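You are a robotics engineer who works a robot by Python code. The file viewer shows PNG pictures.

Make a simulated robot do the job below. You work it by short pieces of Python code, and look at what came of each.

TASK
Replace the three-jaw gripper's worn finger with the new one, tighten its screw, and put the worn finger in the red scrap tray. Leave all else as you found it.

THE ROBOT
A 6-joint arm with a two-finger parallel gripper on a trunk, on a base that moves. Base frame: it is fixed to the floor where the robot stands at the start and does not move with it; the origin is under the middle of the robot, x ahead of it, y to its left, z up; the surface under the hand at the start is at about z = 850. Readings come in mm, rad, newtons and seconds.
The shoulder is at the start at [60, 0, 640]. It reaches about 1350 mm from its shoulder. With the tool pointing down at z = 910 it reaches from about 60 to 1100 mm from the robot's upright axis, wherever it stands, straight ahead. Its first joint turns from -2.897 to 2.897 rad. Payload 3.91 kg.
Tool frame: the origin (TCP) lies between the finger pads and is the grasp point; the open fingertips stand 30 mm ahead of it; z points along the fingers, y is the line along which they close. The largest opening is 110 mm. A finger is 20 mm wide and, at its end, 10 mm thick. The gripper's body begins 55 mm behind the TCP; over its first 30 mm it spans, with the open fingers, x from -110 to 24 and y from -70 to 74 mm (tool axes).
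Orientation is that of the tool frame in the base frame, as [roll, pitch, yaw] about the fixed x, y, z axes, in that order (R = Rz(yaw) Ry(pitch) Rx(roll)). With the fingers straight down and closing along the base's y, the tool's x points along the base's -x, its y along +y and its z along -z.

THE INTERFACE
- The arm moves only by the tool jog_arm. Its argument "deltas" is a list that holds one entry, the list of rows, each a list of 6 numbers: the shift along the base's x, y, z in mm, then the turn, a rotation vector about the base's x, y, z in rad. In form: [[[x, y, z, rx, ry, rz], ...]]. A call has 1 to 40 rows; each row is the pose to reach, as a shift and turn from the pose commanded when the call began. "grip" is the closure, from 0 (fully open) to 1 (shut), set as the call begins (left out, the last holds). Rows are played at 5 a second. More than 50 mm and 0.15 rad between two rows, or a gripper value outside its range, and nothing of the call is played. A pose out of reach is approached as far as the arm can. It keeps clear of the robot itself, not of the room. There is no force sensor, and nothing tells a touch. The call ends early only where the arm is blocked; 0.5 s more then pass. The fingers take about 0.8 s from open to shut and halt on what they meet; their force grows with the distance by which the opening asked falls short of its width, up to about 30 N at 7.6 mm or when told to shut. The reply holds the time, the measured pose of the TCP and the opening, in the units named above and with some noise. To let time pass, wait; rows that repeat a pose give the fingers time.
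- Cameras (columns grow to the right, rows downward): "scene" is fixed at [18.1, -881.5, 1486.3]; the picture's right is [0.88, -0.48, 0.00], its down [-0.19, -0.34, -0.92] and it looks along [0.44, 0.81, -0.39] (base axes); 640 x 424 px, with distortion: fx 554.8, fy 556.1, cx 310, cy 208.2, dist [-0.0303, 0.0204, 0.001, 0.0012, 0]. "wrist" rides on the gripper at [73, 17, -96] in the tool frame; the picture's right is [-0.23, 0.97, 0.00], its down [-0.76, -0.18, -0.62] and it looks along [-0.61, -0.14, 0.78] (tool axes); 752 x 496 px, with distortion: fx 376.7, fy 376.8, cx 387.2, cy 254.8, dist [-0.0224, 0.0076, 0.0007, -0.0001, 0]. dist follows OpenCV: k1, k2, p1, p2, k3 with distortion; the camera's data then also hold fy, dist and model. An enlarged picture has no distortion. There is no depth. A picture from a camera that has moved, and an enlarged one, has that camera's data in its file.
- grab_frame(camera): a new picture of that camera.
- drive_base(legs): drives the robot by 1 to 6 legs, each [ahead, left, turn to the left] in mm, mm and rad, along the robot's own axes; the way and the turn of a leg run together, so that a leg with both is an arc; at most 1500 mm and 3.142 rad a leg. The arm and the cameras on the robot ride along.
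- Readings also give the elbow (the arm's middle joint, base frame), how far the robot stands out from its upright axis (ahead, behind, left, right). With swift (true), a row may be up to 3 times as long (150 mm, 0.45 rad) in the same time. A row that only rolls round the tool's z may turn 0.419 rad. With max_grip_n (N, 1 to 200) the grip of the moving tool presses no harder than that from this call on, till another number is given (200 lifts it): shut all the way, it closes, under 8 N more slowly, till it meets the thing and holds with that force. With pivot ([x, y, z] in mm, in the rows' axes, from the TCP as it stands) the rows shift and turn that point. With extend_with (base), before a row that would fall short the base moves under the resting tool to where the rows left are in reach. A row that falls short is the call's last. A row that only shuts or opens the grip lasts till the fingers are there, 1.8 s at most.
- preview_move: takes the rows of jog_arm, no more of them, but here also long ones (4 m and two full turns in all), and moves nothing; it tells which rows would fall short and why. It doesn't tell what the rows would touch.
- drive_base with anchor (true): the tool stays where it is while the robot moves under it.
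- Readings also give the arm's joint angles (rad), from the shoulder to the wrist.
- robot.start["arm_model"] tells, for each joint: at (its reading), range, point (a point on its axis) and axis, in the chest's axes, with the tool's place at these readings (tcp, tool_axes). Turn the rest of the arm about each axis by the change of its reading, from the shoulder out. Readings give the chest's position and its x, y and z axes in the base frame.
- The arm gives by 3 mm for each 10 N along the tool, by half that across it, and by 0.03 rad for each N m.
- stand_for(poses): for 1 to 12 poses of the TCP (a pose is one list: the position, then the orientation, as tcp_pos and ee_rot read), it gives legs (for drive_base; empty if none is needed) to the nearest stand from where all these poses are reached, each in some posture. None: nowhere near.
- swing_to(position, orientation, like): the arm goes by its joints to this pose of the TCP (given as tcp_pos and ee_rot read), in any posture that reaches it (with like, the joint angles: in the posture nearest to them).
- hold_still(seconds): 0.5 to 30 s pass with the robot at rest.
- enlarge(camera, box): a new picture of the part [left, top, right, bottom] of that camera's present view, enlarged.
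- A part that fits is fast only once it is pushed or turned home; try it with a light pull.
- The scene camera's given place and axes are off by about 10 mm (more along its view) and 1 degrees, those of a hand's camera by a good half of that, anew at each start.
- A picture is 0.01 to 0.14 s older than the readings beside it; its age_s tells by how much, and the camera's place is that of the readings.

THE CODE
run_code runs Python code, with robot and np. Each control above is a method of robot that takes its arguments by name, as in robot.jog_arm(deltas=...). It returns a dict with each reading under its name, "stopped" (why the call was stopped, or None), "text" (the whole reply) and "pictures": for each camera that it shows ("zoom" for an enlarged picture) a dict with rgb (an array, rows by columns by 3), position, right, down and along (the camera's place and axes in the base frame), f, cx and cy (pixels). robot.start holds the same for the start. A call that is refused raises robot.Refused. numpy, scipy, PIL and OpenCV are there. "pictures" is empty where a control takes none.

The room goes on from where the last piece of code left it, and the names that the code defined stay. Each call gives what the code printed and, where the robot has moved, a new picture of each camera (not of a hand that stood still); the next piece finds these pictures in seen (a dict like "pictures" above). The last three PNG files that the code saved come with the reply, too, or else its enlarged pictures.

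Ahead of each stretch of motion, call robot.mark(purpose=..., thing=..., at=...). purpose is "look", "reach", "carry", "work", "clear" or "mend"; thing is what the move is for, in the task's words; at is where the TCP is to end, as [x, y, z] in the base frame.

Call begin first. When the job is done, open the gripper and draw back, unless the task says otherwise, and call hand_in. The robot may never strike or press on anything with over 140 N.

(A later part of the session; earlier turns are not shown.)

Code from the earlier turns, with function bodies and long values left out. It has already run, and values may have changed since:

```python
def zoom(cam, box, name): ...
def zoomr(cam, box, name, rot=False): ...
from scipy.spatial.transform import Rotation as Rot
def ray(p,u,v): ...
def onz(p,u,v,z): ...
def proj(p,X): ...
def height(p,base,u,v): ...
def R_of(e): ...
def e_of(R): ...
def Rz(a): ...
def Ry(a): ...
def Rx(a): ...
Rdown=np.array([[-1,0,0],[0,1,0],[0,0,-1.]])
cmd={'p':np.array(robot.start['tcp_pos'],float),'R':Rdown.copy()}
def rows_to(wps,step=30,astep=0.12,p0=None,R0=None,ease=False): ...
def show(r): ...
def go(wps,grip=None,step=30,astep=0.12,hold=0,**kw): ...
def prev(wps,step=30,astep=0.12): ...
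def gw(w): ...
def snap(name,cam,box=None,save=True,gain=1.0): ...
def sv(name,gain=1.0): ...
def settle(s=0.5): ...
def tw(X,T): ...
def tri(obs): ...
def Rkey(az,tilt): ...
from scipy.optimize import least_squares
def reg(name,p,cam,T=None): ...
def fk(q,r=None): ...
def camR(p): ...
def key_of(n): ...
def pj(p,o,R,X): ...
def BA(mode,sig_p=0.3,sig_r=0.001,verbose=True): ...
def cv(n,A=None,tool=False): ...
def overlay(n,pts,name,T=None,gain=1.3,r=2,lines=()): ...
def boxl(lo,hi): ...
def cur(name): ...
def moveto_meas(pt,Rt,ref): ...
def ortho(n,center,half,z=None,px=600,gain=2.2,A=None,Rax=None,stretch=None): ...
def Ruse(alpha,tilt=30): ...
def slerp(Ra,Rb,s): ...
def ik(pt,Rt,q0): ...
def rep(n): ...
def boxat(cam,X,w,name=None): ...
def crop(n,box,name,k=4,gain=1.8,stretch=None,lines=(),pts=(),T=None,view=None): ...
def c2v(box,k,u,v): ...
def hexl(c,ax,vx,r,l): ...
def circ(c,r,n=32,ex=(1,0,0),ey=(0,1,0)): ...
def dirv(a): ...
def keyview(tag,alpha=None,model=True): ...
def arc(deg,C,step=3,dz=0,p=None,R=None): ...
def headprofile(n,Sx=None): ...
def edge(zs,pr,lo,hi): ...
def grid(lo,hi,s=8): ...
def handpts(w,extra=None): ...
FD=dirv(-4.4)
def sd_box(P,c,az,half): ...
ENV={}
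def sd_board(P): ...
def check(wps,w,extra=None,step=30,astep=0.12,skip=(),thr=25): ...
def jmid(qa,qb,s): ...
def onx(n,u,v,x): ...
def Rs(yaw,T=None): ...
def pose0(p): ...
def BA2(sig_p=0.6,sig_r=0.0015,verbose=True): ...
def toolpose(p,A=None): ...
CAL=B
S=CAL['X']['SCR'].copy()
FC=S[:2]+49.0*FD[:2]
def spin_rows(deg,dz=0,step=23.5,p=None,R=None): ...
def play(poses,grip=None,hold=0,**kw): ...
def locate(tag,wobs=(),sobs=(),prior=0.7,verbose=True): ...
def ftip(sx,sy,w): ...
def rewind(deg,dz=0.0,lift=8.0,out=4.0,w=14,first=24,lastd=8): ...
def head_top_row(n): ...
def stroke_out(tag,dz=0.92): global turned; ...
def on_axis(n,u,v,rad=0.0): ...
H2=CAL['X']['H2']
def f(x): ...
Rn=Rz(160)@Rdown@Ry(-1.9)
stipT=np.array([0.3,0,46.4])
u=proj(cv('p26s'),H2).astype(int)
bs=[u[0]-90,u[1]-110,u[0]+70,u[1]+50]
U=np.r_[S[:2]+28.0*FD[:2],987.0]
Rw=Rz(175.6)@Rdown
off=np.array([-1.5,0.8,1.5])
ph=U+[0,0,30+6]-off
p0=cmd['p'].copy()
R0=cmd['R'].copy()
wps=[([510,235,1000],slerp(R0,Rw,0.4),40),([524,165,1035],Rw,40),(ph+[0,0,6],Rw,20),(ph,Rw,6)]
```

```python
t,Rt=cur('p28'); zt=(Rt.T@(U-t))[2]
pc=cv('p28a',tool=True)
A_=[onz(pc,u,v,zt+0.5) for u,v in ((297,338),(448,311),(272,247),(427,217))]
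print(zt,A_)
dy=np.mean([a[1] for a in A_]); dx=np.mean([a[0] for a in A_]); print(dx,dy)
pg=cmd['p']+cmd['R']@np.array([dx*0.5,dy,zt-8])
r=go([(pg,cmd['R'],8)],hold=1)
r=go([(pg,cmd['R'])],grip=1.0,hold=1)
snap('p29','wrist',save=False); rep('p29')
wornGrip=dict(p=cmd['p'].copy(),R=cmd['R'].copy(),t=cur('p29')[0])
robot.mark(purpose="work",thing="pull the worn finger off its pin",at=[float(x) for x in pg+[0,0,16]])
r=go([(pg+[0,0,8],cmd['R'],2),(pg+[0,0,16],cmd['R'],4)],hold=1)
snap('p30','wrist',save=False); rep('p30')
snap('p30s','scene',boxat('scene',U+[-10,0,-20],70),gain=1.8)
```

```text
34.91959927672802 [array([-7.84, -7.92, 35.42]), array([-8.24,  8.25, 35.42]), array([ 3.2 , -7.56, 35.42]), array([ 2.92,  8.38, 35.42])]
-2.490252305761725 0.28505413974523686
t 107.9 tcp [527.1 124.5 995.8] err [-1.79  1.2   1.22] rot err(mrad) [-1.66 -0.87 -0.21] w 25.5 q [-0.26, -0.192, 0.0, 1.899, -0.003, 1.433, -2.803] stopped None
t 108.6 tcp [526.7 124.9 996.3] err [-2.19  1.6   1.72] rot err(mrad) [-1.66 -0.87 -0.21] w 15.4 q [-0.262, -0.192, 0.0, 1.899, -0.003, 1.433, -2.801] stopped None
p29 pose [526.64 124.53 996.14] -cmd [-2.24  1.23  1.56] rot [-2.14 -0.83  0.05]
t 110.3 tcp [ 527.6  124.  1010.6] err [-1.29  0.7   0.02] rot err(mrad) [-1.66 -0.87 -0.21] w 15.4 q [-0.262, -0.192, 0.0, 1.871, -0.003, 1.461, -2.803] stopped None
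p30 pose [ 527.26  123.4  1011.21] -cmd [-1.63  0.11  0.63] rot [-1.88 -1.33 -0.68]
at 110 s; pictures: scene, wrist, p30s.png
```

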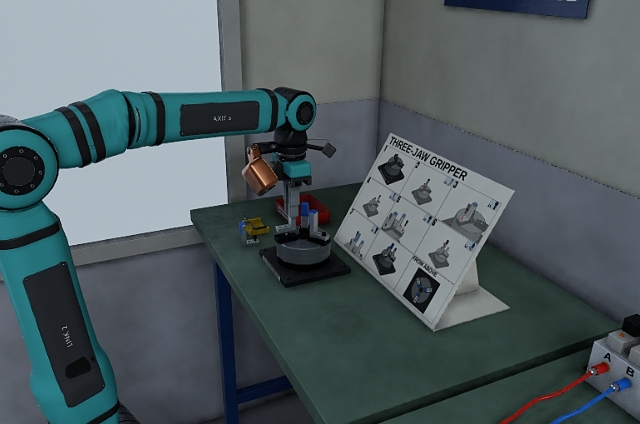

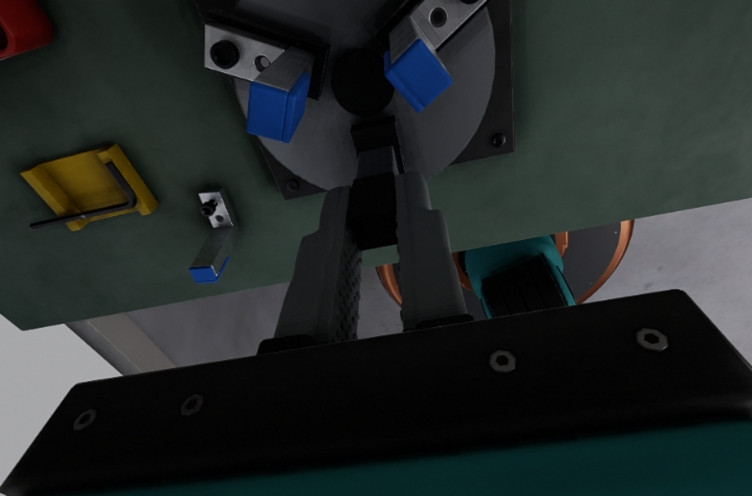

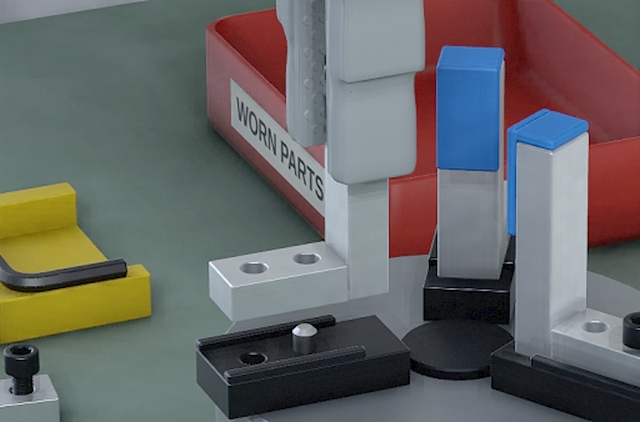

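```python
snap('p30j','scene',boxat('scene',np.r_[S[:2]+10*FD[:2],930],70),save=False)
ENV.pop('up_worn');ENV['foot_worn']=(np.r_[FC+36*dirv(175.6)[:2],925],175.6,np.array([25,11,9]))
heldW=np.vstack([grid((-5,-8,8),(10,8,66),5),grid((-37,-8,56),(-5,8,66),5)])
park=np.array([588,252,wornGrip['p'][2]-79.6])
p0=cmd['p'].copy();R0=cmd['R'].copy()
wps=[(p0+[-6,12,12],R0,18),([530,195,1020],R0,35),([575,245,975],R0,35),(park+[0,0,20],R0,25),(park+[0,0,4],R0,8),(park,R0,2)]
check(wps,16,heldW)
robot.mark(purpose="carry",thing="worn finger, to wait on the bench",at=[float(x) for x in park])
r=go(wps,hold=2)
snap('p31','wrist',save=False); rep('p31')
snap('p31a','wrist',[290,100,480,225],gain=2.2)
snap('p31s','scene',boxat('scene',park-[20,0,40],70),gain=1.6)
```

```text
12 rows {('fing', 'up_f2'): (19.2, 1), ('fing', 'up_f3'): (20.2, 0), ('held', 'foot_worn'): (24.1, 0), ('held', 'up_f2'): (17.4, 0), ('held', 'up_f3'): (24.6, 0), ('held', 'table'): (-0.0, 11)}
qmin [-0.45 -0.19  0.    1.79  0.    1.28 -2.78] qmax [-0.28  0.    0.    1.86  0.    1.48 -2.62] end [-0.45  0.    0.    1.86  0.    1.28 -2.62] max dq [0.06 0.04 0.   0.02 0.   0.04 0.06]
t 113.8 tcp [587.3 253.  918.4] err [-0.7   1.    3.42] rot err(mrad) [-1.66 -0.87 -0.21] w 15.4 q [-0.45, -0.005, 0.0, 1.861, -0.003, 1.285, -2.613] stopped None
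p31 pose [586.78 253.49 917.65] -cmd [-1.22  1.49  2.67] rot [-3.06 -1.18  0.1 ]
at 114 s; pictures: scene, wrist, p31a.png, p31s.png
```

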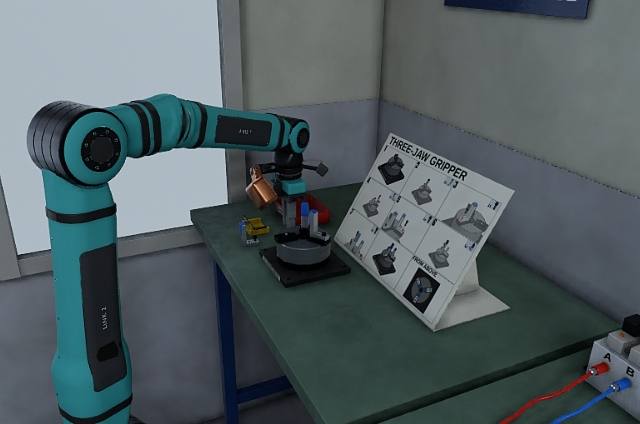

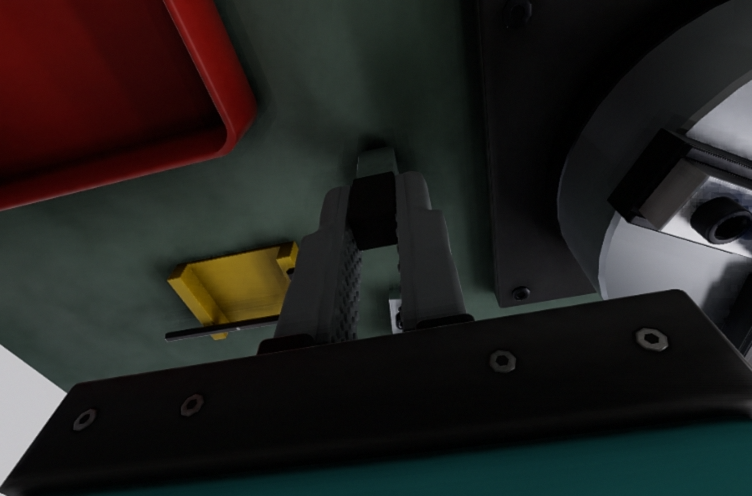

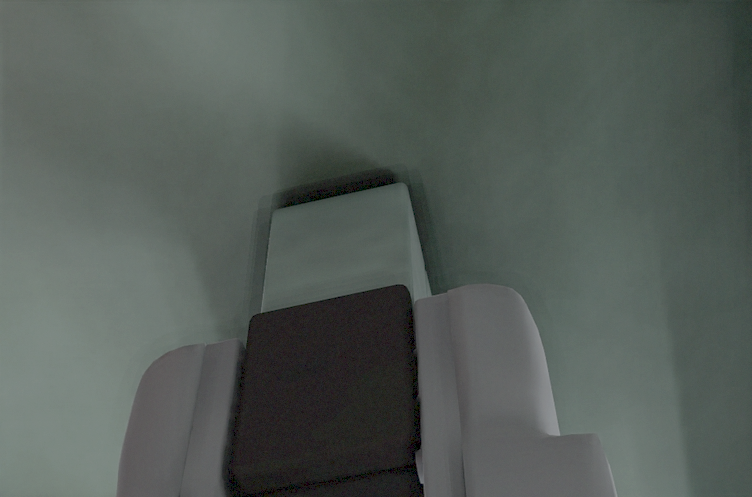

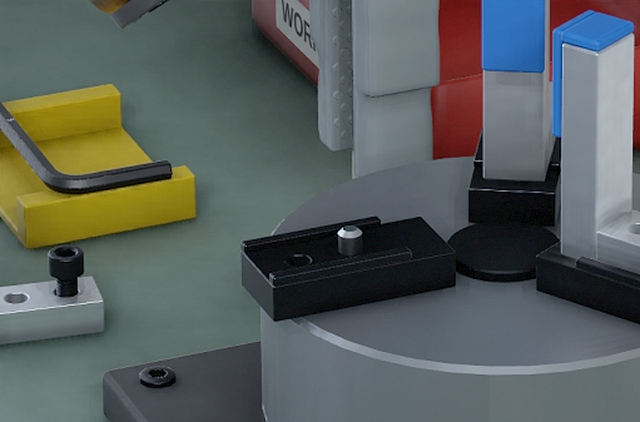

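```python
r=go([(park-[0,0,1.0],R0,1)],hold=1)
parkGrip=dict(p=cmd['p'].copy(),R=cmd['R'].copy())
H1=CAL['X']['H1'];nd=(H2-H1);nd[2]=0;nd/=np.linalg.norm(nd); naz=np.degrees(np.arctan2(nd[1],nd[0])); print(naz)
UN=H2-28.3*nd+[0,0,48]
Rn=Rz(180+naz)@Rdown
off=np.array([-1.3,1.3,1.6])
ph=UN+[0,0,36]-off
p0=cmd['p'].copy()
robot.mark(purpose="clear",thing="worn finger",at=[float(x) for x in p0+[0,0,35]])
r=go([(p0,R0),(p0,R0),(p0+[0,0,12],R0,12),(p0+[0,0,36],R0,24)],grip=gw(26))
robot.mark(purpose="reach",thing="new finger",at=[float(x) for x in ph-[0,0,28]])
wps=[([530,263,962],slerp(R0,Rn,0.5),35),(ph+[8,-1,8],Rn,30),(ph,Rn,6)]
r=go(wps,hold=2)
snap('p32','wrist',save=False); rep('p32')
snap('p32a','wrist',[290,100,480,225],gain=2.0)
snap('p32s','scene',boxat('scene',UN+[10,0,-15],70),gain=1.6)
```

```text
t 114.2 tcp [587.7 252.8 918. ] err [-0.3   0.8   4.02] rot err(mrad) [-2.66 -0.8  -0.21] w 15.4 q [-0.45, -0.005, 0.0, 1.861, -0.003, 1.285, -2.613] stopped None
-12.08465069623737
t 115.9 tcp [588.1 253.2 951.5] err [0.1  1.2  1.52] rot err(mrad) [-2.58  0.2  -0.21] w 26.3 q [-0.449, -0.014, 0.0, 1.806, -0.003, 1.347, -2.615] stopped None
t 117.8 tcp [470.2 271.2 944.3] err [-0.59 -0.64  2.28] rot err(mrad) [-0.93  3.27  0.92] w 26.3 q [-0.586, -0.166, 0.0, 1.972, 0.002, 1.339, -2.344] stopped None
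p32 pose [469.73 271.8  944.47] -cmd [-1.06 -0.04  2.45] rot [-1.9   4.1   0.95]
at 118 s; pictures: scene, wrist, p32a.png, p32s.png
```

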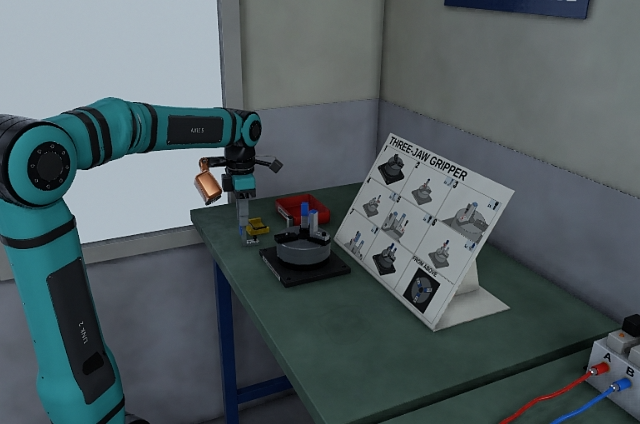

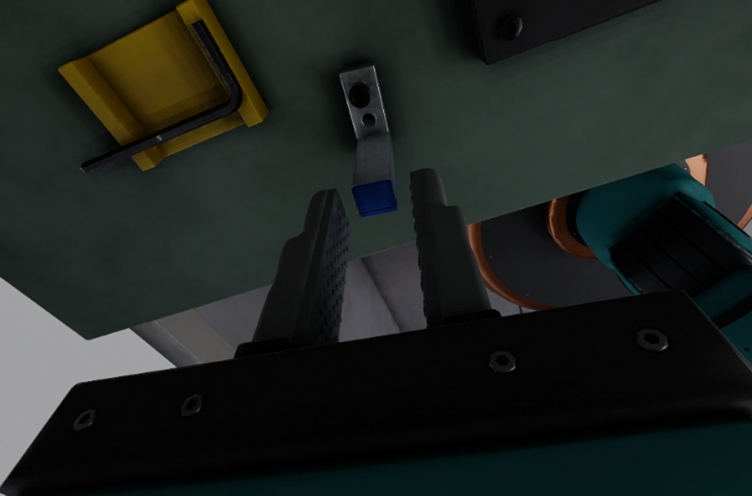

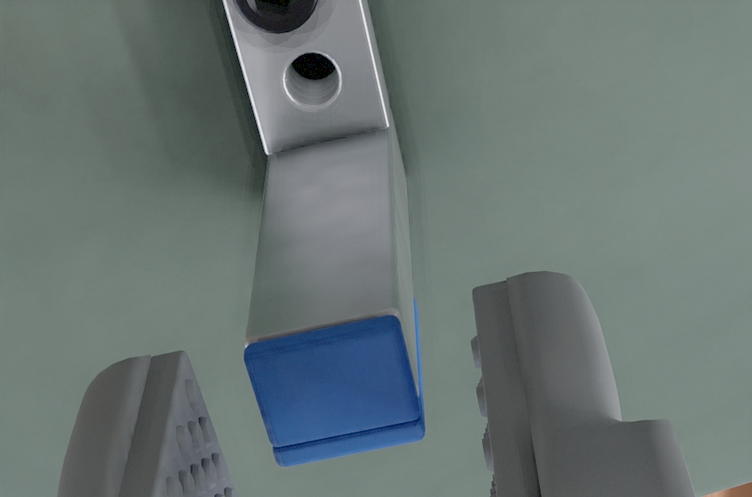

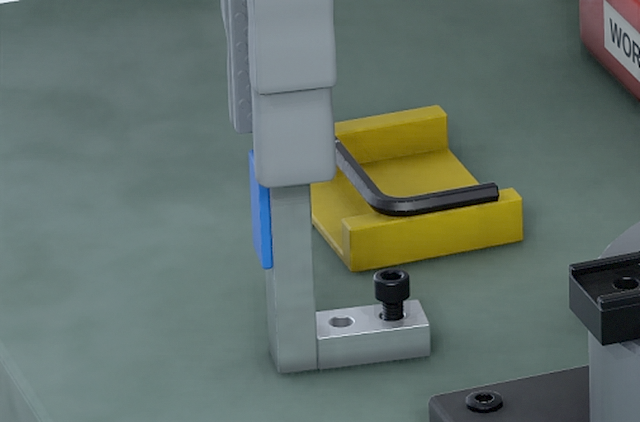

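```python
snap('p32b','wrist',[305,55,430,138],gain=2.0,save=False)
snap('p32k','wrist',[50,0,290,180],gain=2.0,save=False)
t,Rt=locate('p32',[('p32a',313,80,H1)])
zt=(Rt.T@(UN-t))[2]
pc=cv('p32a',tool=True)
A_=[onz(pc,u,v,zt+0.3) for u,v in ((244,349),(400,316),(272,447),(421,419))]
print(zt,A_, Rt.T@(UN-t))
dy=np.mean([a[1] for a in A_]); dx=np.mean([a[0] for a in A_]); print(dx,dy)
pg=cmd['p']+cmd['R']@np.array([dx-0.3,dy,zt-8])
r=go([(pg,cmd['R'],8)],hold=1)
r=go([(pg,cmd['R'])],grip=1.0,hold=1)
snap('p33','wrist',save=False); rep('p33')
snap('p33a','wrist',[305,70,445,163],gain=2.0)
snap('p33b','wrist',[305,165,445,258],gain=2.0)
snap('p33s','scene',boxat('scene',UN+[10,0,-15],70),gain=1.6)
```

```text
res [ 0.16 -0.01]
p32 pose [469.57 271.4  944.45] -cmd [-1.22 -0.44  2.43] rot [-2.05  4.16  0.93]
36.82140770093154 [array([  4.78, -10.15,  37.12]), array([ 4.77,  6.08, 37.12]), array([ -7.13, -10.55,  37.12]), array([-7.38,  5.63, 37.12])] [-0.3  -1.79 36.82]
-1.2377504591624202 -2.246362315434627
t 119.1 tcp [470.4 274.2 914.8] err [ 0.64 -0.16  1.6 ] rot err(mrad) [-0.93  3.27  0.92] w 26.3 q [-0.592, -0.155, 0.0, 2.014, 0.002, 1.285, -2.339] stopped None
t 119.9 tcp [470.  274.4 914.7] err [0.24 0.04 1.5 ] rot err(mrad) [-2.89  3.68  0.92] w 15.5 q [-0.593, -0.155, 0.0, 2.014, 0.0, 1.285, -2.339] stopped None
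p33 pose [469.3  275.03 914.29] -cmd [-0.46  0.67  1.08] rot [-3.12  4.64  0.99]
at 120 s; pictures: scene, wrist, p33a.png, p33b.png, p33s.png
```

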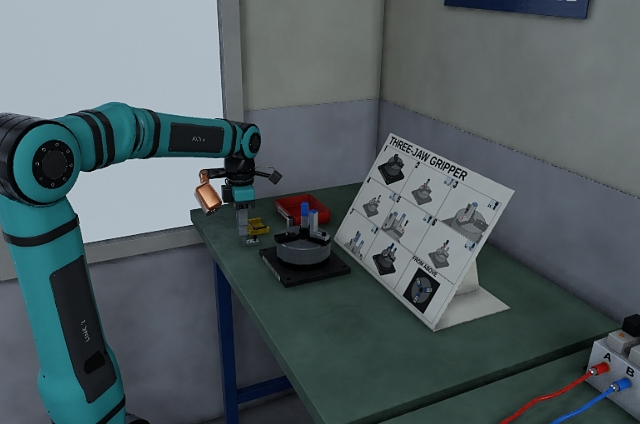

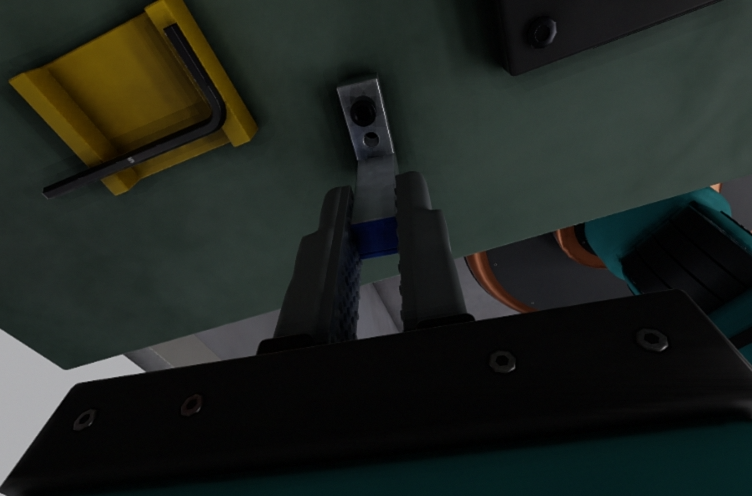

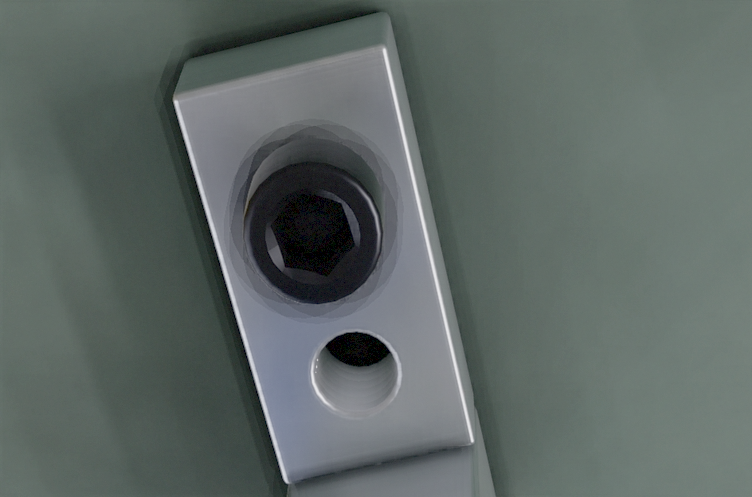

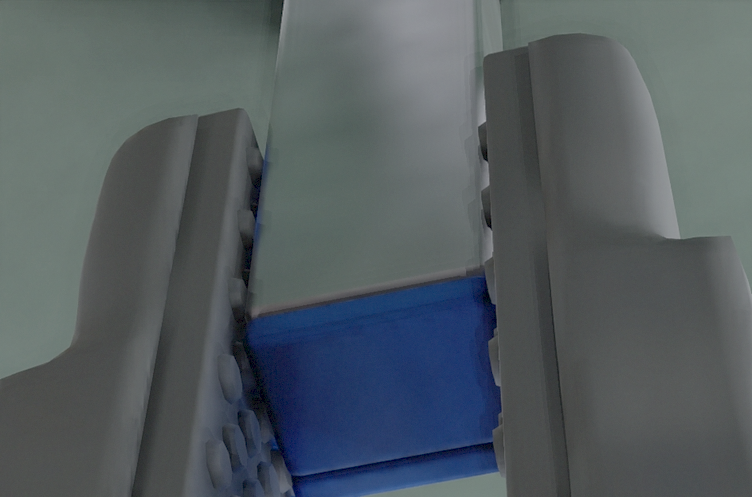

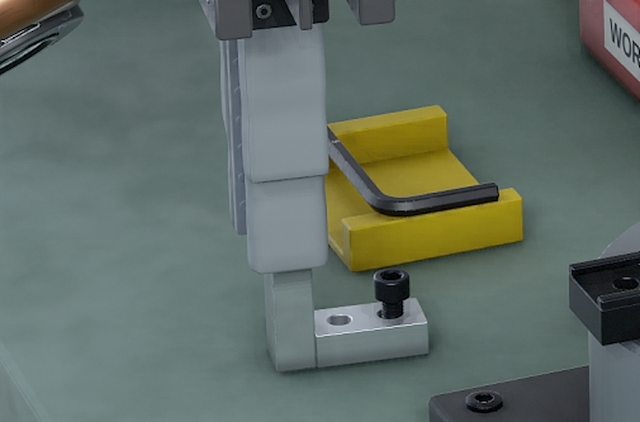

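```python
FM={'pin':(0,0,0),'eL':(22.75,-7.75,0),'eR':(22.75,7.75,0),'uL':(-8,-7.75,0),'uR':(-8,7.75,0),'tL':(-8.4,-7.8,-47.6),'tR':(-8.4,7.8,-47.6)}
def fingerpose(obs,x0=(14,0,55,0,0,0)):
    def f(x):
        R=Rot.from_rotvec(x[3:]).as_matrix(); e=[]
        for n,k,u,v,s in obs: e+=list((proj(cv(n,tool=True),x[:3]+R@np.array(FM[k]))-(u,v))/s)
        return np.r_[e,x[3]/0.005,x[4]/0.01,x[5]/0.01,(x[2]-54.7)/0.5]
    s=least_squares(f,x0); print('pin hole in tool',s.x[:3],'rot deg',np.degrees(s.x[3:]),'res',s.fun)
    return s.x[:3],Rot.from_rotvec(s.x[3:]).as_matrix()
pinT,RfT=fingerpose([('p33a','pin',357,374,1),('p33a','eL',176,100,1.5),('p33a','eR',384,48,1.5),('p33a','uL',286,483,2),('p33a','uR',471,442,2),('p33b','tL',248,332,6),('p33b','tR',492,283,6)])
# the jaw from the scene view
pj_=cv('p31s'); PIN=CAL['X']['PIN']; print('pin',PIN,'screw',S)
L=circ(np.r_[PIN[:2],929.1],3)+circ(np.r_[PIN[:2],935],3)+circ(np.r_[S[:2],929.1],3.2)
for s_ in(1,-1): L+=[(np.r_[PIN[:2],931.5]+s_*8.4*dirv(85.6)-24*FD,np.r_[PIN[:2],931.5]+s_*8.4*dirv(85.6)+12*FD)]
crop('p31s',[230,190,470,330],'o1.png',k=4,gain=2.2,lines=L);
Rj=Rz(-4.4)@Rdown@RfT.T
off=np.array([-1.6,0.9,1.5])
pseat=np.r_[PIN[:2],939.1]-Rj@pinT-off; print('seat cmd',pseat,'worn grip cmd',wornGrip['p'])
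heldN=np.vstack([grid((-9,-8,7),(6,8,65),5),grid((6,-8,55),(37,8,65),5),[[28,0,71]]])
p0=cmd['p'].copy();R0=cmd['R'].copy()
Rm=lambda s: Rz(-172.3*s)@R0
wps=[(p0+[0,0,10],R0,3.5),(p0+[0,-2,45],R0,18),([472,245,1005],Rm(0.25)),([480,195,1030],Rm(0.6)),([495,145,1030],Rm(0.92)),(pseat+[-14,3,26],Rj,15),(pseat+[0,0,20],Rj,8),(pseat+[0,0,12],Rj,4)]
ENV.pop('newf'); ENV['parked']=(np.array([588,253,879]),-4.4,np.array([9,8,29]))
check(wps,16,heldN,astep=0.145)
```

```text
pin hole in tool [15.53  0.28 54.81] rot deg [-0.14  1.31  0.45] res [-0.81 -0.91 -0.7  -0.6   0.11  0.47  0.99  1.13  1.24  1.91  0.46 -1.32  0.3  -0.84 -0.5   2.29  0.78  0.23]
pin [514.8  125.26 939.18] screw [500.73 126.43 945.23]
seat cmd [530.63 123.24 992.76] worn grip cmd [528.89 123.3  994.58]
33 rows {('fing', 'up_f2'): (8.2, 30), ('fing', 'up_f3'): (8.0, 30), ('held', 'foot_worn'): (0.6, 32), ('held', 'up_f2'): (10.9, 32), ('held', 'up_f3'): (10.1, 32), ('held', 'foot_f3'): (24.6, 32), ('held', 'body'): (14.6, 32), ('held', 'table'): (-3.5, 0)}
qmin [-0.59 -0.23  0.    1.86 -0.01  1.29 -2.34] qmax [-0.26 -0.15  0.    2.01  0.    1.5   0.34] end [-0.26 -0.19  0.    1.88 -0.01  1.43  0.33] max dq [0.02 0.01 0.   0.03 0.   0.03 0.12]
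at 120 s; pictures: o1.png
```

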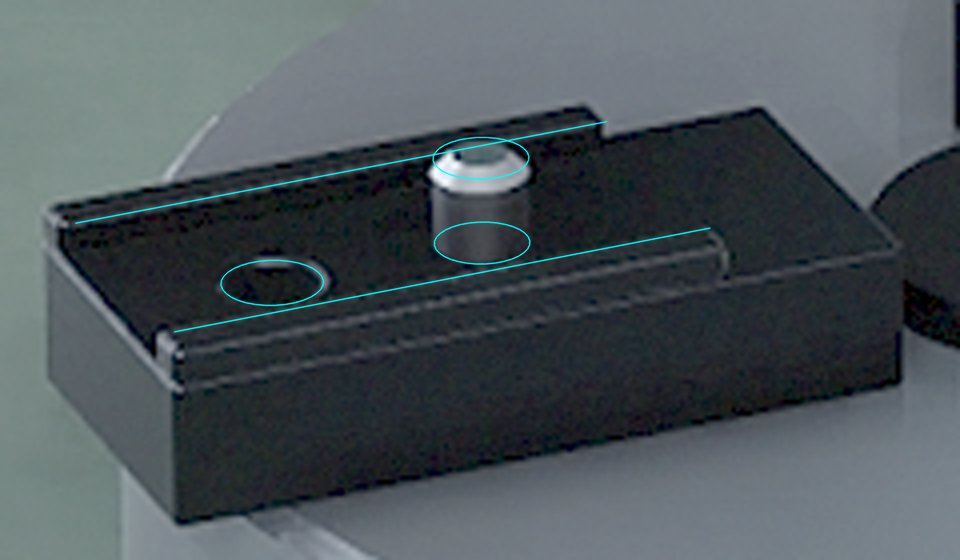

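```python
Rt33=cur('p33')[1]
RfT=Rt33.T@Rz(naz)@np.diag([1,-1,-1.]); rv=Rot.from_matrix(RfT).as_rotvec(); print(np.degrees(rv)); rv[2]=np.radians(0.3); RfT=Rot.from_rotvec(rv).as_matrix()
Rj=Rz(-4.4)@Rdown@RfT.T
pseat=np.r_[PIN[:2],939.1]-Rj@pinT-off; print(pseat)
wps=[(p0+[0,0,10],R0,3.5),(p0+[0,-2,45],R0,18),([472,245,1005],Rm(0.25)),([480,195,1030],Rm(0.6)),([495,145,1030],Rm(0.92)),(pseat+[-14,3,28],Rj,15),(pseat+[0,0,21],Rj,8),(pseat+[0,0,12.5],Rj,3)]
robot.mark(purpose="carry",thing="new finger onto the jaw's pin",at=[float(x) for x in pseat])
r=go(wps,astep=0.145,hold=3)
snap('p34','wrist',save=False); rep('p34')
snap('p34a','wrist',[295,50,465,162],gain=2.4)
snap('p34s','scene',boxat('scene',S+[12,0,8],70),gain=2.0)
```

```text
[0.23 0.22 0.06]
[531.65 122.77 992.47]
t 127.4 tcp [ 529.9  122.3 1006.3] err [-1.75 -0.47  1.33] rot err(mrad) [ 1.42 -2.21 -1.02] w 15.5 q [-0.255, -0.188, 0.0, 1.876, 0.003, 1.445, 0.326] stopped None
p34 pose [ 530.72  122.63 1006.55] -cmd [-0.93 -0.13  1.58] rot [ 1.24 -1.9  -0.77]
at 127 s; pictures: scene, wrist, p34a.png, p34s.png
```

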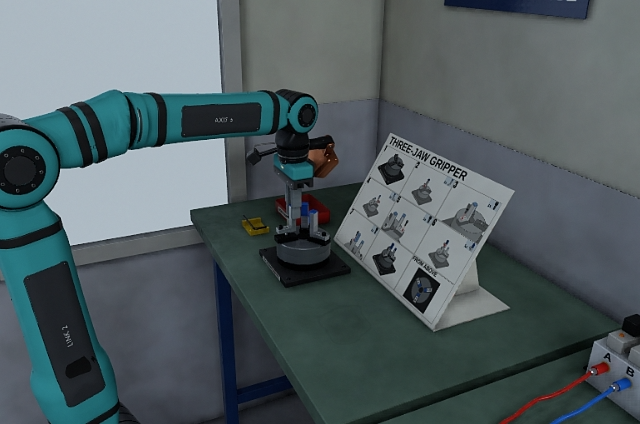

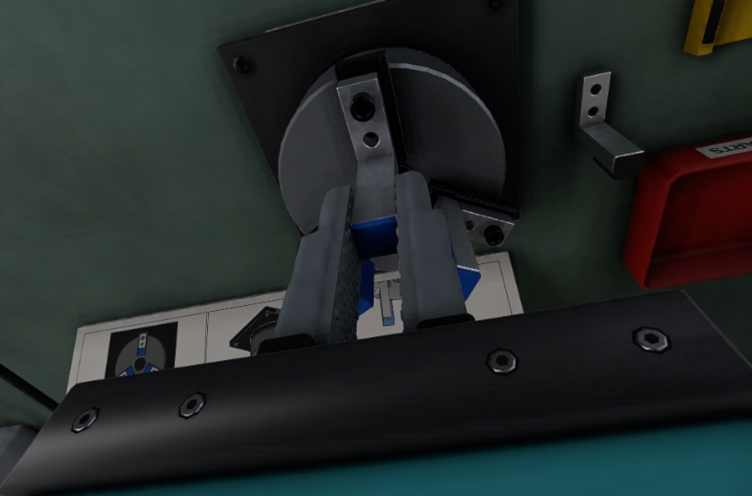

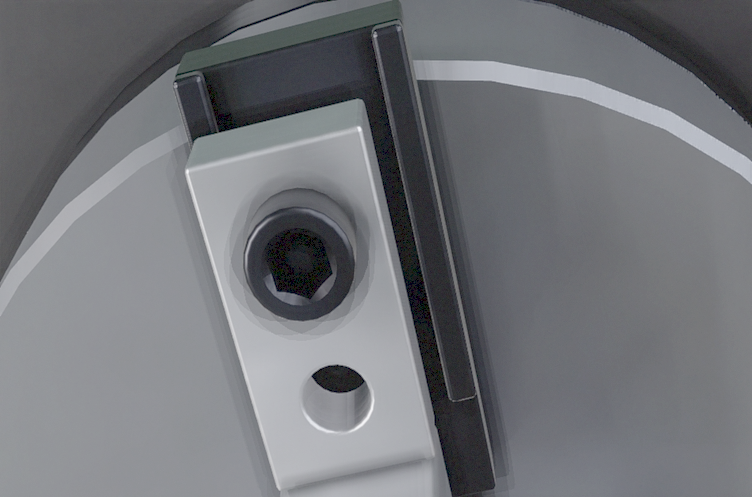

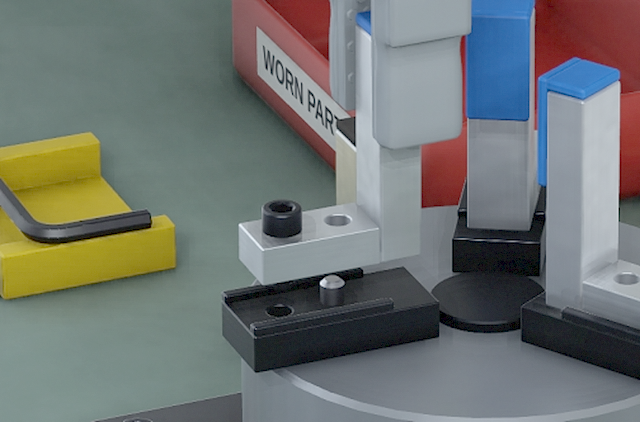

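```python
crop('p34a',[160,0,520,260],'o1.png',k=3,gain=2.6)
crop('p34s',[215,180,435,340],'o2.png',k=4,gain=2.0)
crop('p1a',[160,20,420,260],'o3.png',k=3,gain=2.6);
```

```text
at 127 s; pictures: o1.png, o2.png, o3.png
```

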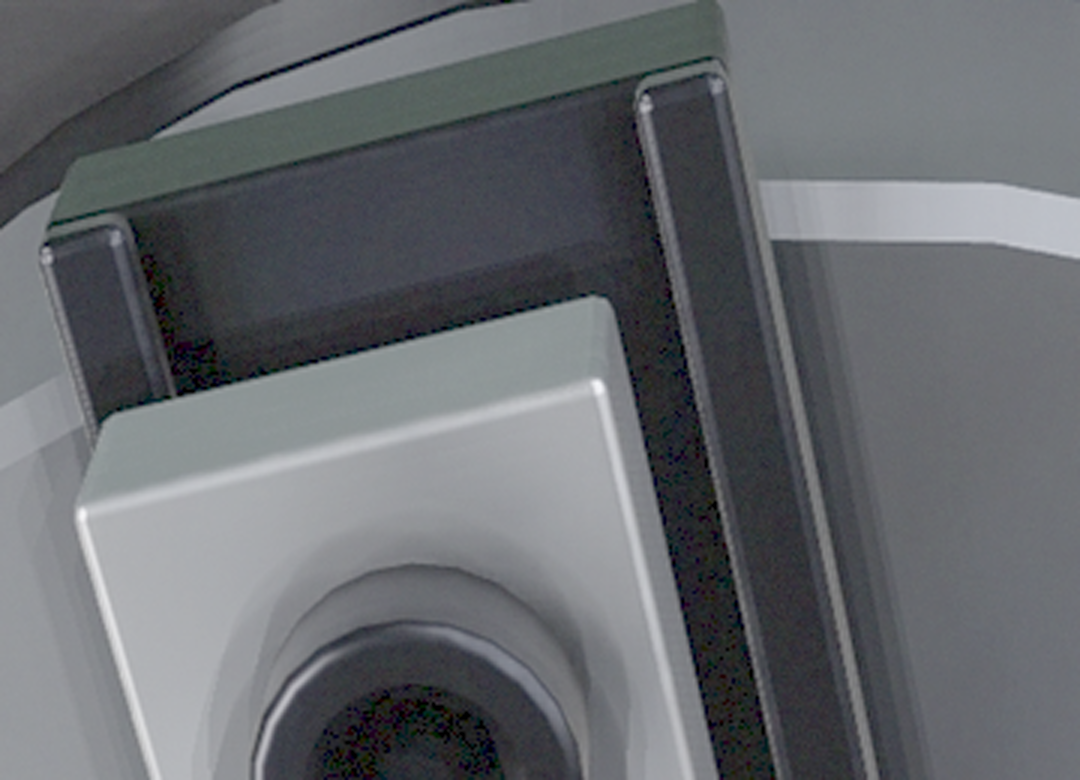

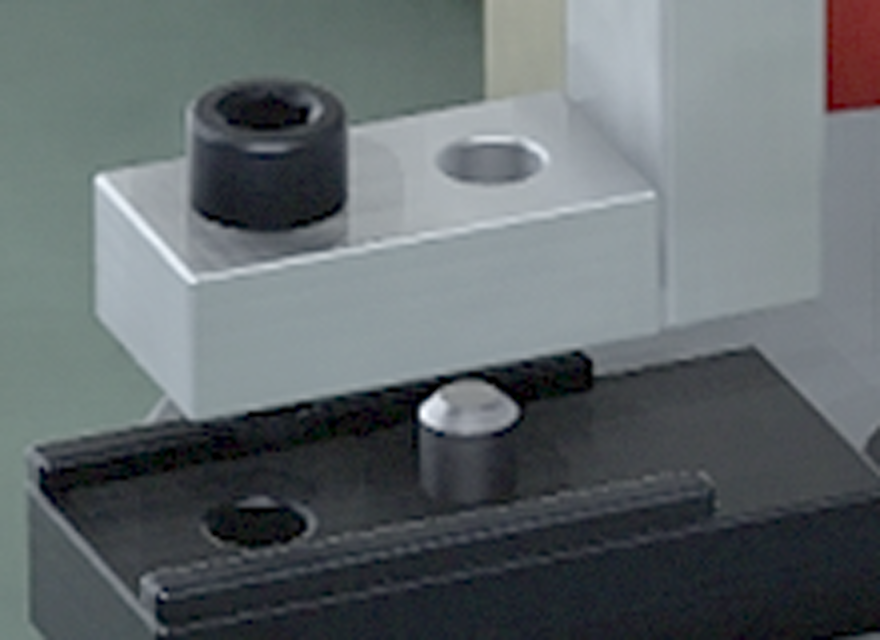

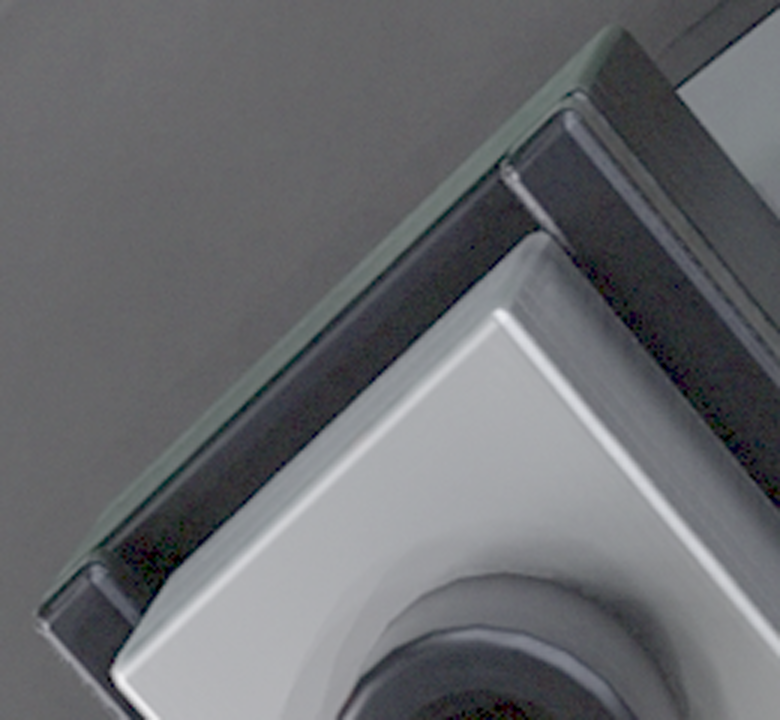

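```python
b1_=[160,20];b2_=[160,0];b3_=[215,180]
RAIL={k:onz(cv('p1a'),*c2v(b1_,3,u,v),931.9) for k,(u,v) in dict(Ro=(569,115),Ri=(508,172),Li=(94,569),Lo=(44,624)).items()}
RAIL['Re']=onz(cv('p1a'),612,399,931.9)
for k,v in RAIL.items(): print(k,v,(v[:2]-PIN[:2])@FD[:2],(v[:2]-PIN[:2])@dirv(85.6)[:2])
wob=[('p34a',*c2v(b2_,3,u,v),RAIL[k]) for k,(u,v) in dict(Ro=(718,83),Ri=(646,101),Li=(117,238),Lo=(47,255)).items()]+[('p34a',462,398,RAIL['Re'])]
pinT2,RfT2=fingerpose([('p34a','pin',338.5,399,1),('p34a','eL',*c2v(b2_,3,83,516),1.5),('p34a','eR',*c2v(b2_,3,597,386),1.5),('p34a','uL',280,489,2),('p34a','uR',432,456,2)])
sob=[('p34s',*c2v(b3_,4,493,159),pinT2),('p34s',*c2v(b3_,4,100,179),pinT2+RfT2@FM['eR']),('p34s',*c2v(b3_,4,194,278),pinT2+RfT2@FM['eL']),('p34s',*c2v(b3_,4,651,194),pinT2+RfT2@FM['uL'])]
t,Rt=locate('p34',wob,sob)
hp=t+Rt@pinT2; fx=Rt@RfT2[:,0]
print('hole',hp,'- pin',hp-PIN,'azimuth',np.degrees(np.arctan2(fx[1],fx[0])),'pitch',np.degrees(fx[2]))
print('scene pin px',proj(cv('p34s'),np.r_[PIN[:2],934]),c2v(b3_,4,469,412))
```

```text
Ro [490.85 138.14 931.9 ] -24.876445635963385 11.006914545254949
Ri [490.63 135.74 931.9 ] -24.905564277765517 8.598319530871775
Li [489.3 118.6 931.9] -24.916182195022948 -8.590669336902454
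Lo [489.26 116.3  931.9 ] -24.781439528484718 -10.895174006298323
Re [526.68 134.27 931.9 ] 11.144902762996235 9.90077568896368
pin hole in tool [15.44  0.23 55.16] rot deg [0.   0.36 0.14] res [-1.02 -0.85 -0.43 -0.43  0.35 -0.04  0.74  1.5   1.47  1.19  0.    0.63  0.25  0.93]
res [-0.05  0.33 -0.77  0.32 -0.32 -0.58  0.07  0.55  1.06 -2.14 -1.62  1.76 -1.12 -0.2  -1.12  0.28  2.42 -1.08]
p34 pose [ 530.85  122.48 1006.58] -cmd [-0.8  -0.29  1.61] rot [ 1.24 -1.28  0.2 ]
hole [515.76 124.09 951.34] - pin [ 0.96 -1.17 12.16] azimuth 175.7696260365662 pitch 0.07153721563650667
scene pin px [331.96 283.22] (331.875, 282.625)
at 127 s; pictures: none, as the robot has not moved
```

```python
pinT=pinT2;RfT=RfT2
pp=cmd['p']+[-1.05,1.3,-5.0]
r=go([(pp+[0,0,2.5],cmd['R'],3),(pp,cmd['R'],1.5)],hold=3)
snap('p35','wrist',save=False); rep('p35')
snap('p35a','wrist',[295,50,465,162],gain=2.4,save=False)
snap('p35s','scene',boxat('scene',S+[12,0,8],70),gain=2.0,save=False)
crop('p35a',[160,0,520,260],'o1.png',k=3,gain=2.6)
crop('p35s',[215,180,435,340],'o2.png',k=4,gain=2.0);
```

```text
t 129.2 tcp [ 530.1  124.8 1002.5] err [-0.5   0.73  2.53] rot err(mrad) [ 1.42 -2.21 -1.02] w 15.5 q [-0.258, -0.19, 0.0, 1.885, 0.003, 1.436, 0.33] stopped None
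p35 pose [ 530.36  124.77 1002.27] -cmd [-0.23  0.7   2.29] rot [ 2.38 -2.44 -1.09]
at 129 s; pictures: scene, wrist, o1.png, o2.png
```

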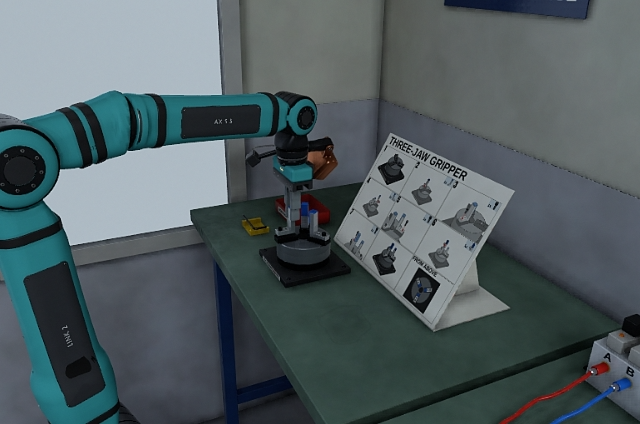

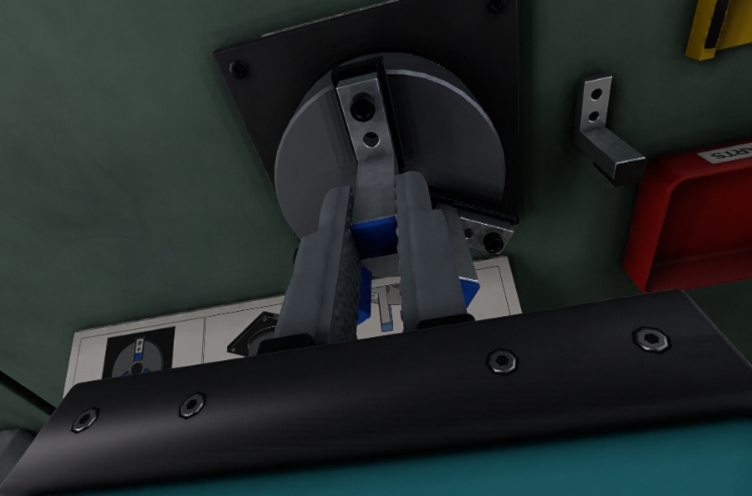

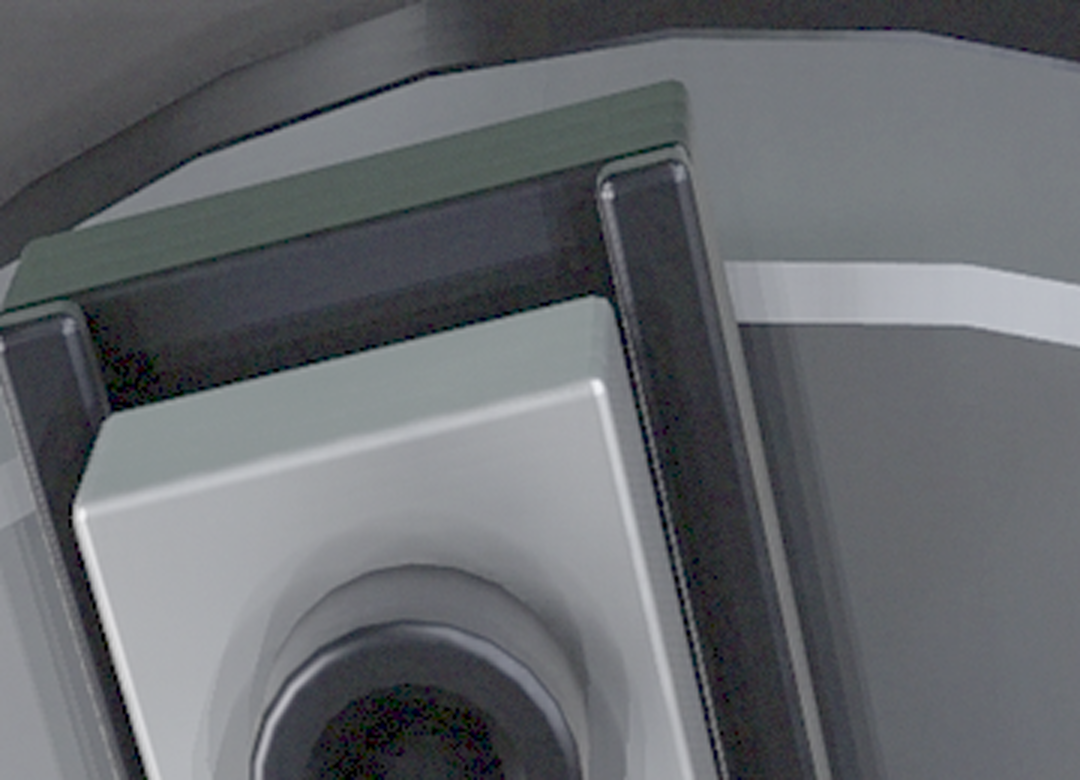

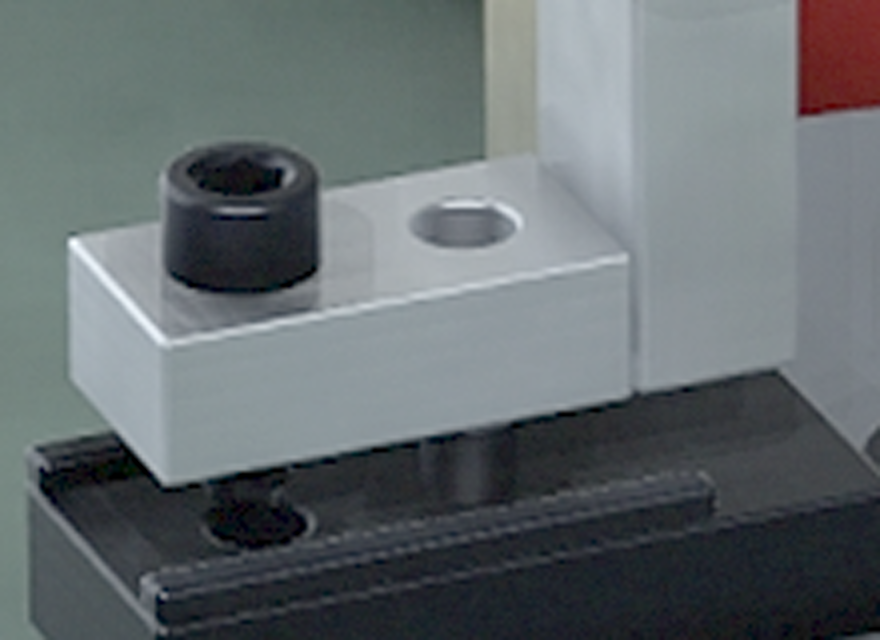

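```python
wob=[('p35a',*c2v(b2_,3,u,v),RAIL[k]) for k,(u,v) in dict(Ro=(680,170),Ri=(607,189),Li=(68,325)).items()]
sob=[('p35s',*c2v(b3_,4,467,223),pinT),('p35s',*c2v(b3_,4,74,243),pinT+RfT@FM['eR']),('p35s',*c2v(b3_,4,168,343),pinT+RfT@FM['eL']),('p35s',*c2v(b3_,4,625,257),pinT+RfT@FM['uL'])]
t,Rt=locate('p35',wob,sob)
hp=t+Rt@pinT; d=hp-PIN; print(d)
assert np.linalg.norm(d[:2])<0.6
pp=cmd['p']-np.r_[d[:2]*0.8,0]
r=go([(pp-[0,0,1.2],cmd['R'],1.2),(pp-[0,0,d[2]+0.6],cmd['R'],1.0)],hold=3)
snap('p36','wrist',save=False); rep('p36')
snap('p36a','wrist',[295,50,465,162],gain=2.4)
snap('p36s','scene',boxat('scene',S+[12,0,8],70),gain=2.0,save=False)
crop('p36s',[215,180,435,340],'o2.png',k=4,gain=2.0);
```

```text
res [ 0.2  -0.08 -0.58 -0.25  0.13 -0.49 -1.52  1.51 -0.75 -0.42 -1.01 -0.03  2.34 -0.89]
p35 pose [ 529.73  123.92 1001.91] -cmd [-0.87 -0.14  1.94] rot [ 2.21 -2.21 -0.91]
[-0.11  0.34  7.47]
t 131.6 tcp [529.7 124.5 994.9] err [-0.98  0.71  3.  ] rot err(mrad) [ 3.78  2.63 -2.02] w 15.5 q [-0.255, -0.188, 0.0, 1.897, 0.007, 1.428, 0.326] stopped None
p36 pose [529.7  123.83 994.62] -cmd [-0.98  0.04  2.72] rot [ 3.97  2.61 -1.99]
at 132 s; pictures: scene, wrist, p36a.png, o2.png
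```

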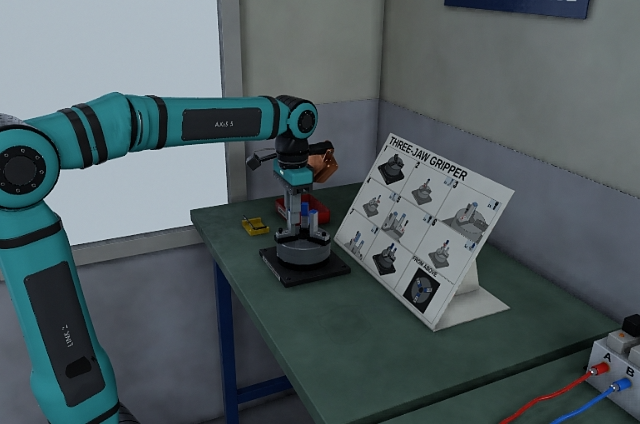

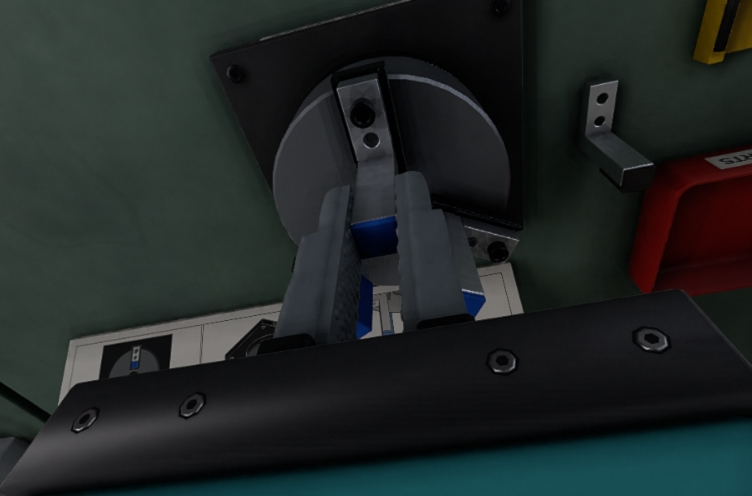

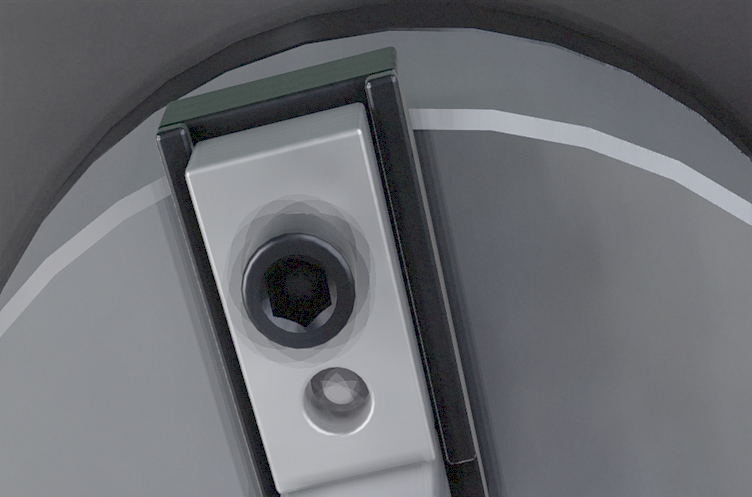

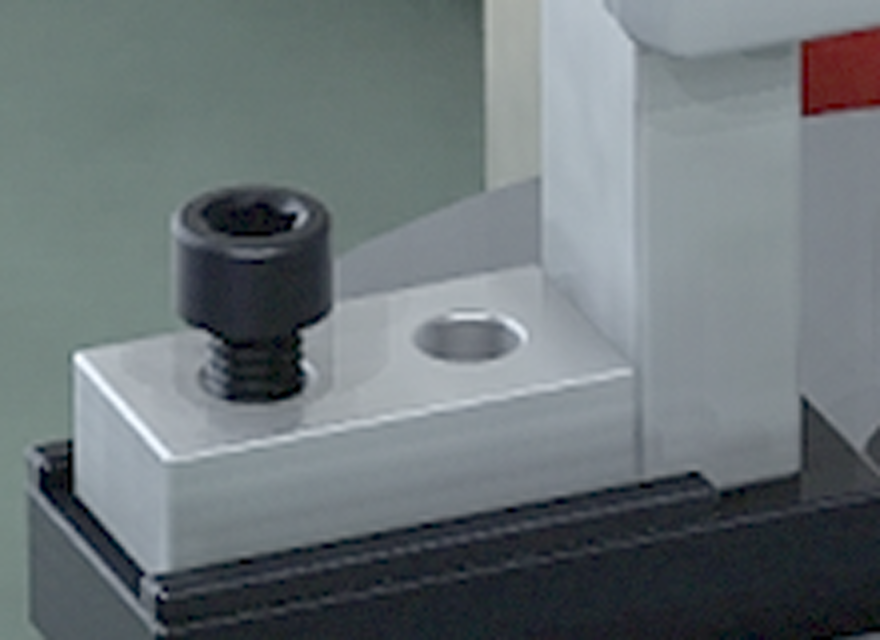

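```python
ps=cv('p36s')
for k,(u,v) in dict(PIN=(471,336),WF1=(79,355),WF2=(171,459)).items():
    print(k,np.array(c2v(b3_,4,u,v))-proj(ps,CAL['X'][k]))
hz=height(ps,np.r_[S[:2],0],*c2v(b3_,4,252,217)); print('head top',hz,'rise',hz[2]-945.2, hz[:2]-S[:2])
```

```text
PIN [ 0.67 -0.66]
WF1 [ 0.85 -0.49]
WF2 [0.6  0.79]
head top [500.74 126.43 950.14] rise 4.940732679762391 [ 0. -0.]
at 132 s; pictures: none, as the robot has not moved
```

```python
ENV['up_new']=(np.r_[FC+19.5*dirv(175.6)[:2],958],175.6,np.array([7.5,8,29]))
yaw=-4.4
pS=np.array([501.4,126.35,974.0]); R1=Rs(yaw)
p0=cmd['p'].copy();R0=cmd['R'].copy()
robot.mark(purpose="clear",thing="new finger",at=[float(x) for x in p0-20*FD])
r=go([(p0,R0),(p0,R0),(p0-8*FD+[0,0,1],R0,8),(p0-20*FD,slerp(R0,R1,0.6),12)],grip=gw(22))
robot.mark(purpose="reach",thing="the new finger's screw",at=[float(x) for x in pS])
r=go([(pS+[0,0,12],R1,8),(pS+[0,0,4],R1,4),(pS,R1,2)],grip=gw(15),hold=2)
snap('p37','wrist',save=False); rep('p37')
snap('p37a','wrist',[315,155,440,238],gain=2.2)
snap('p37s','scene',boxat('scene',S+[0,0,16],70),gain=1.6)
```

```text
t 134.3 tcp [508.9 127.4 994. ] err [-1.84  2.08  2.1 ] rot err(mrad) [1.28 3.65 3.16] w 21.7 q [-0.276, -0.229, 0.0, 1.936, -0.005, 1.408, 0.349] stopped None
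t 136.0 tcp [500.2 128.2 975.2] err [-1.2   1.85  1.2 ] rot err(mrad) [ 1.71  1.5  -1.73] w 14.6 q [-0.288, -0.244, 0.0, 1.983, -0.014, 1.363, 0.368] stopped None
p37 pose [500.43 128.33 974.81] -cmd [-0.97  1.98  0.81] rot [ 1.73  1.48 -0.64]
at 136 s; pictures: scene, wrist, p37a.png, p37s.png
```

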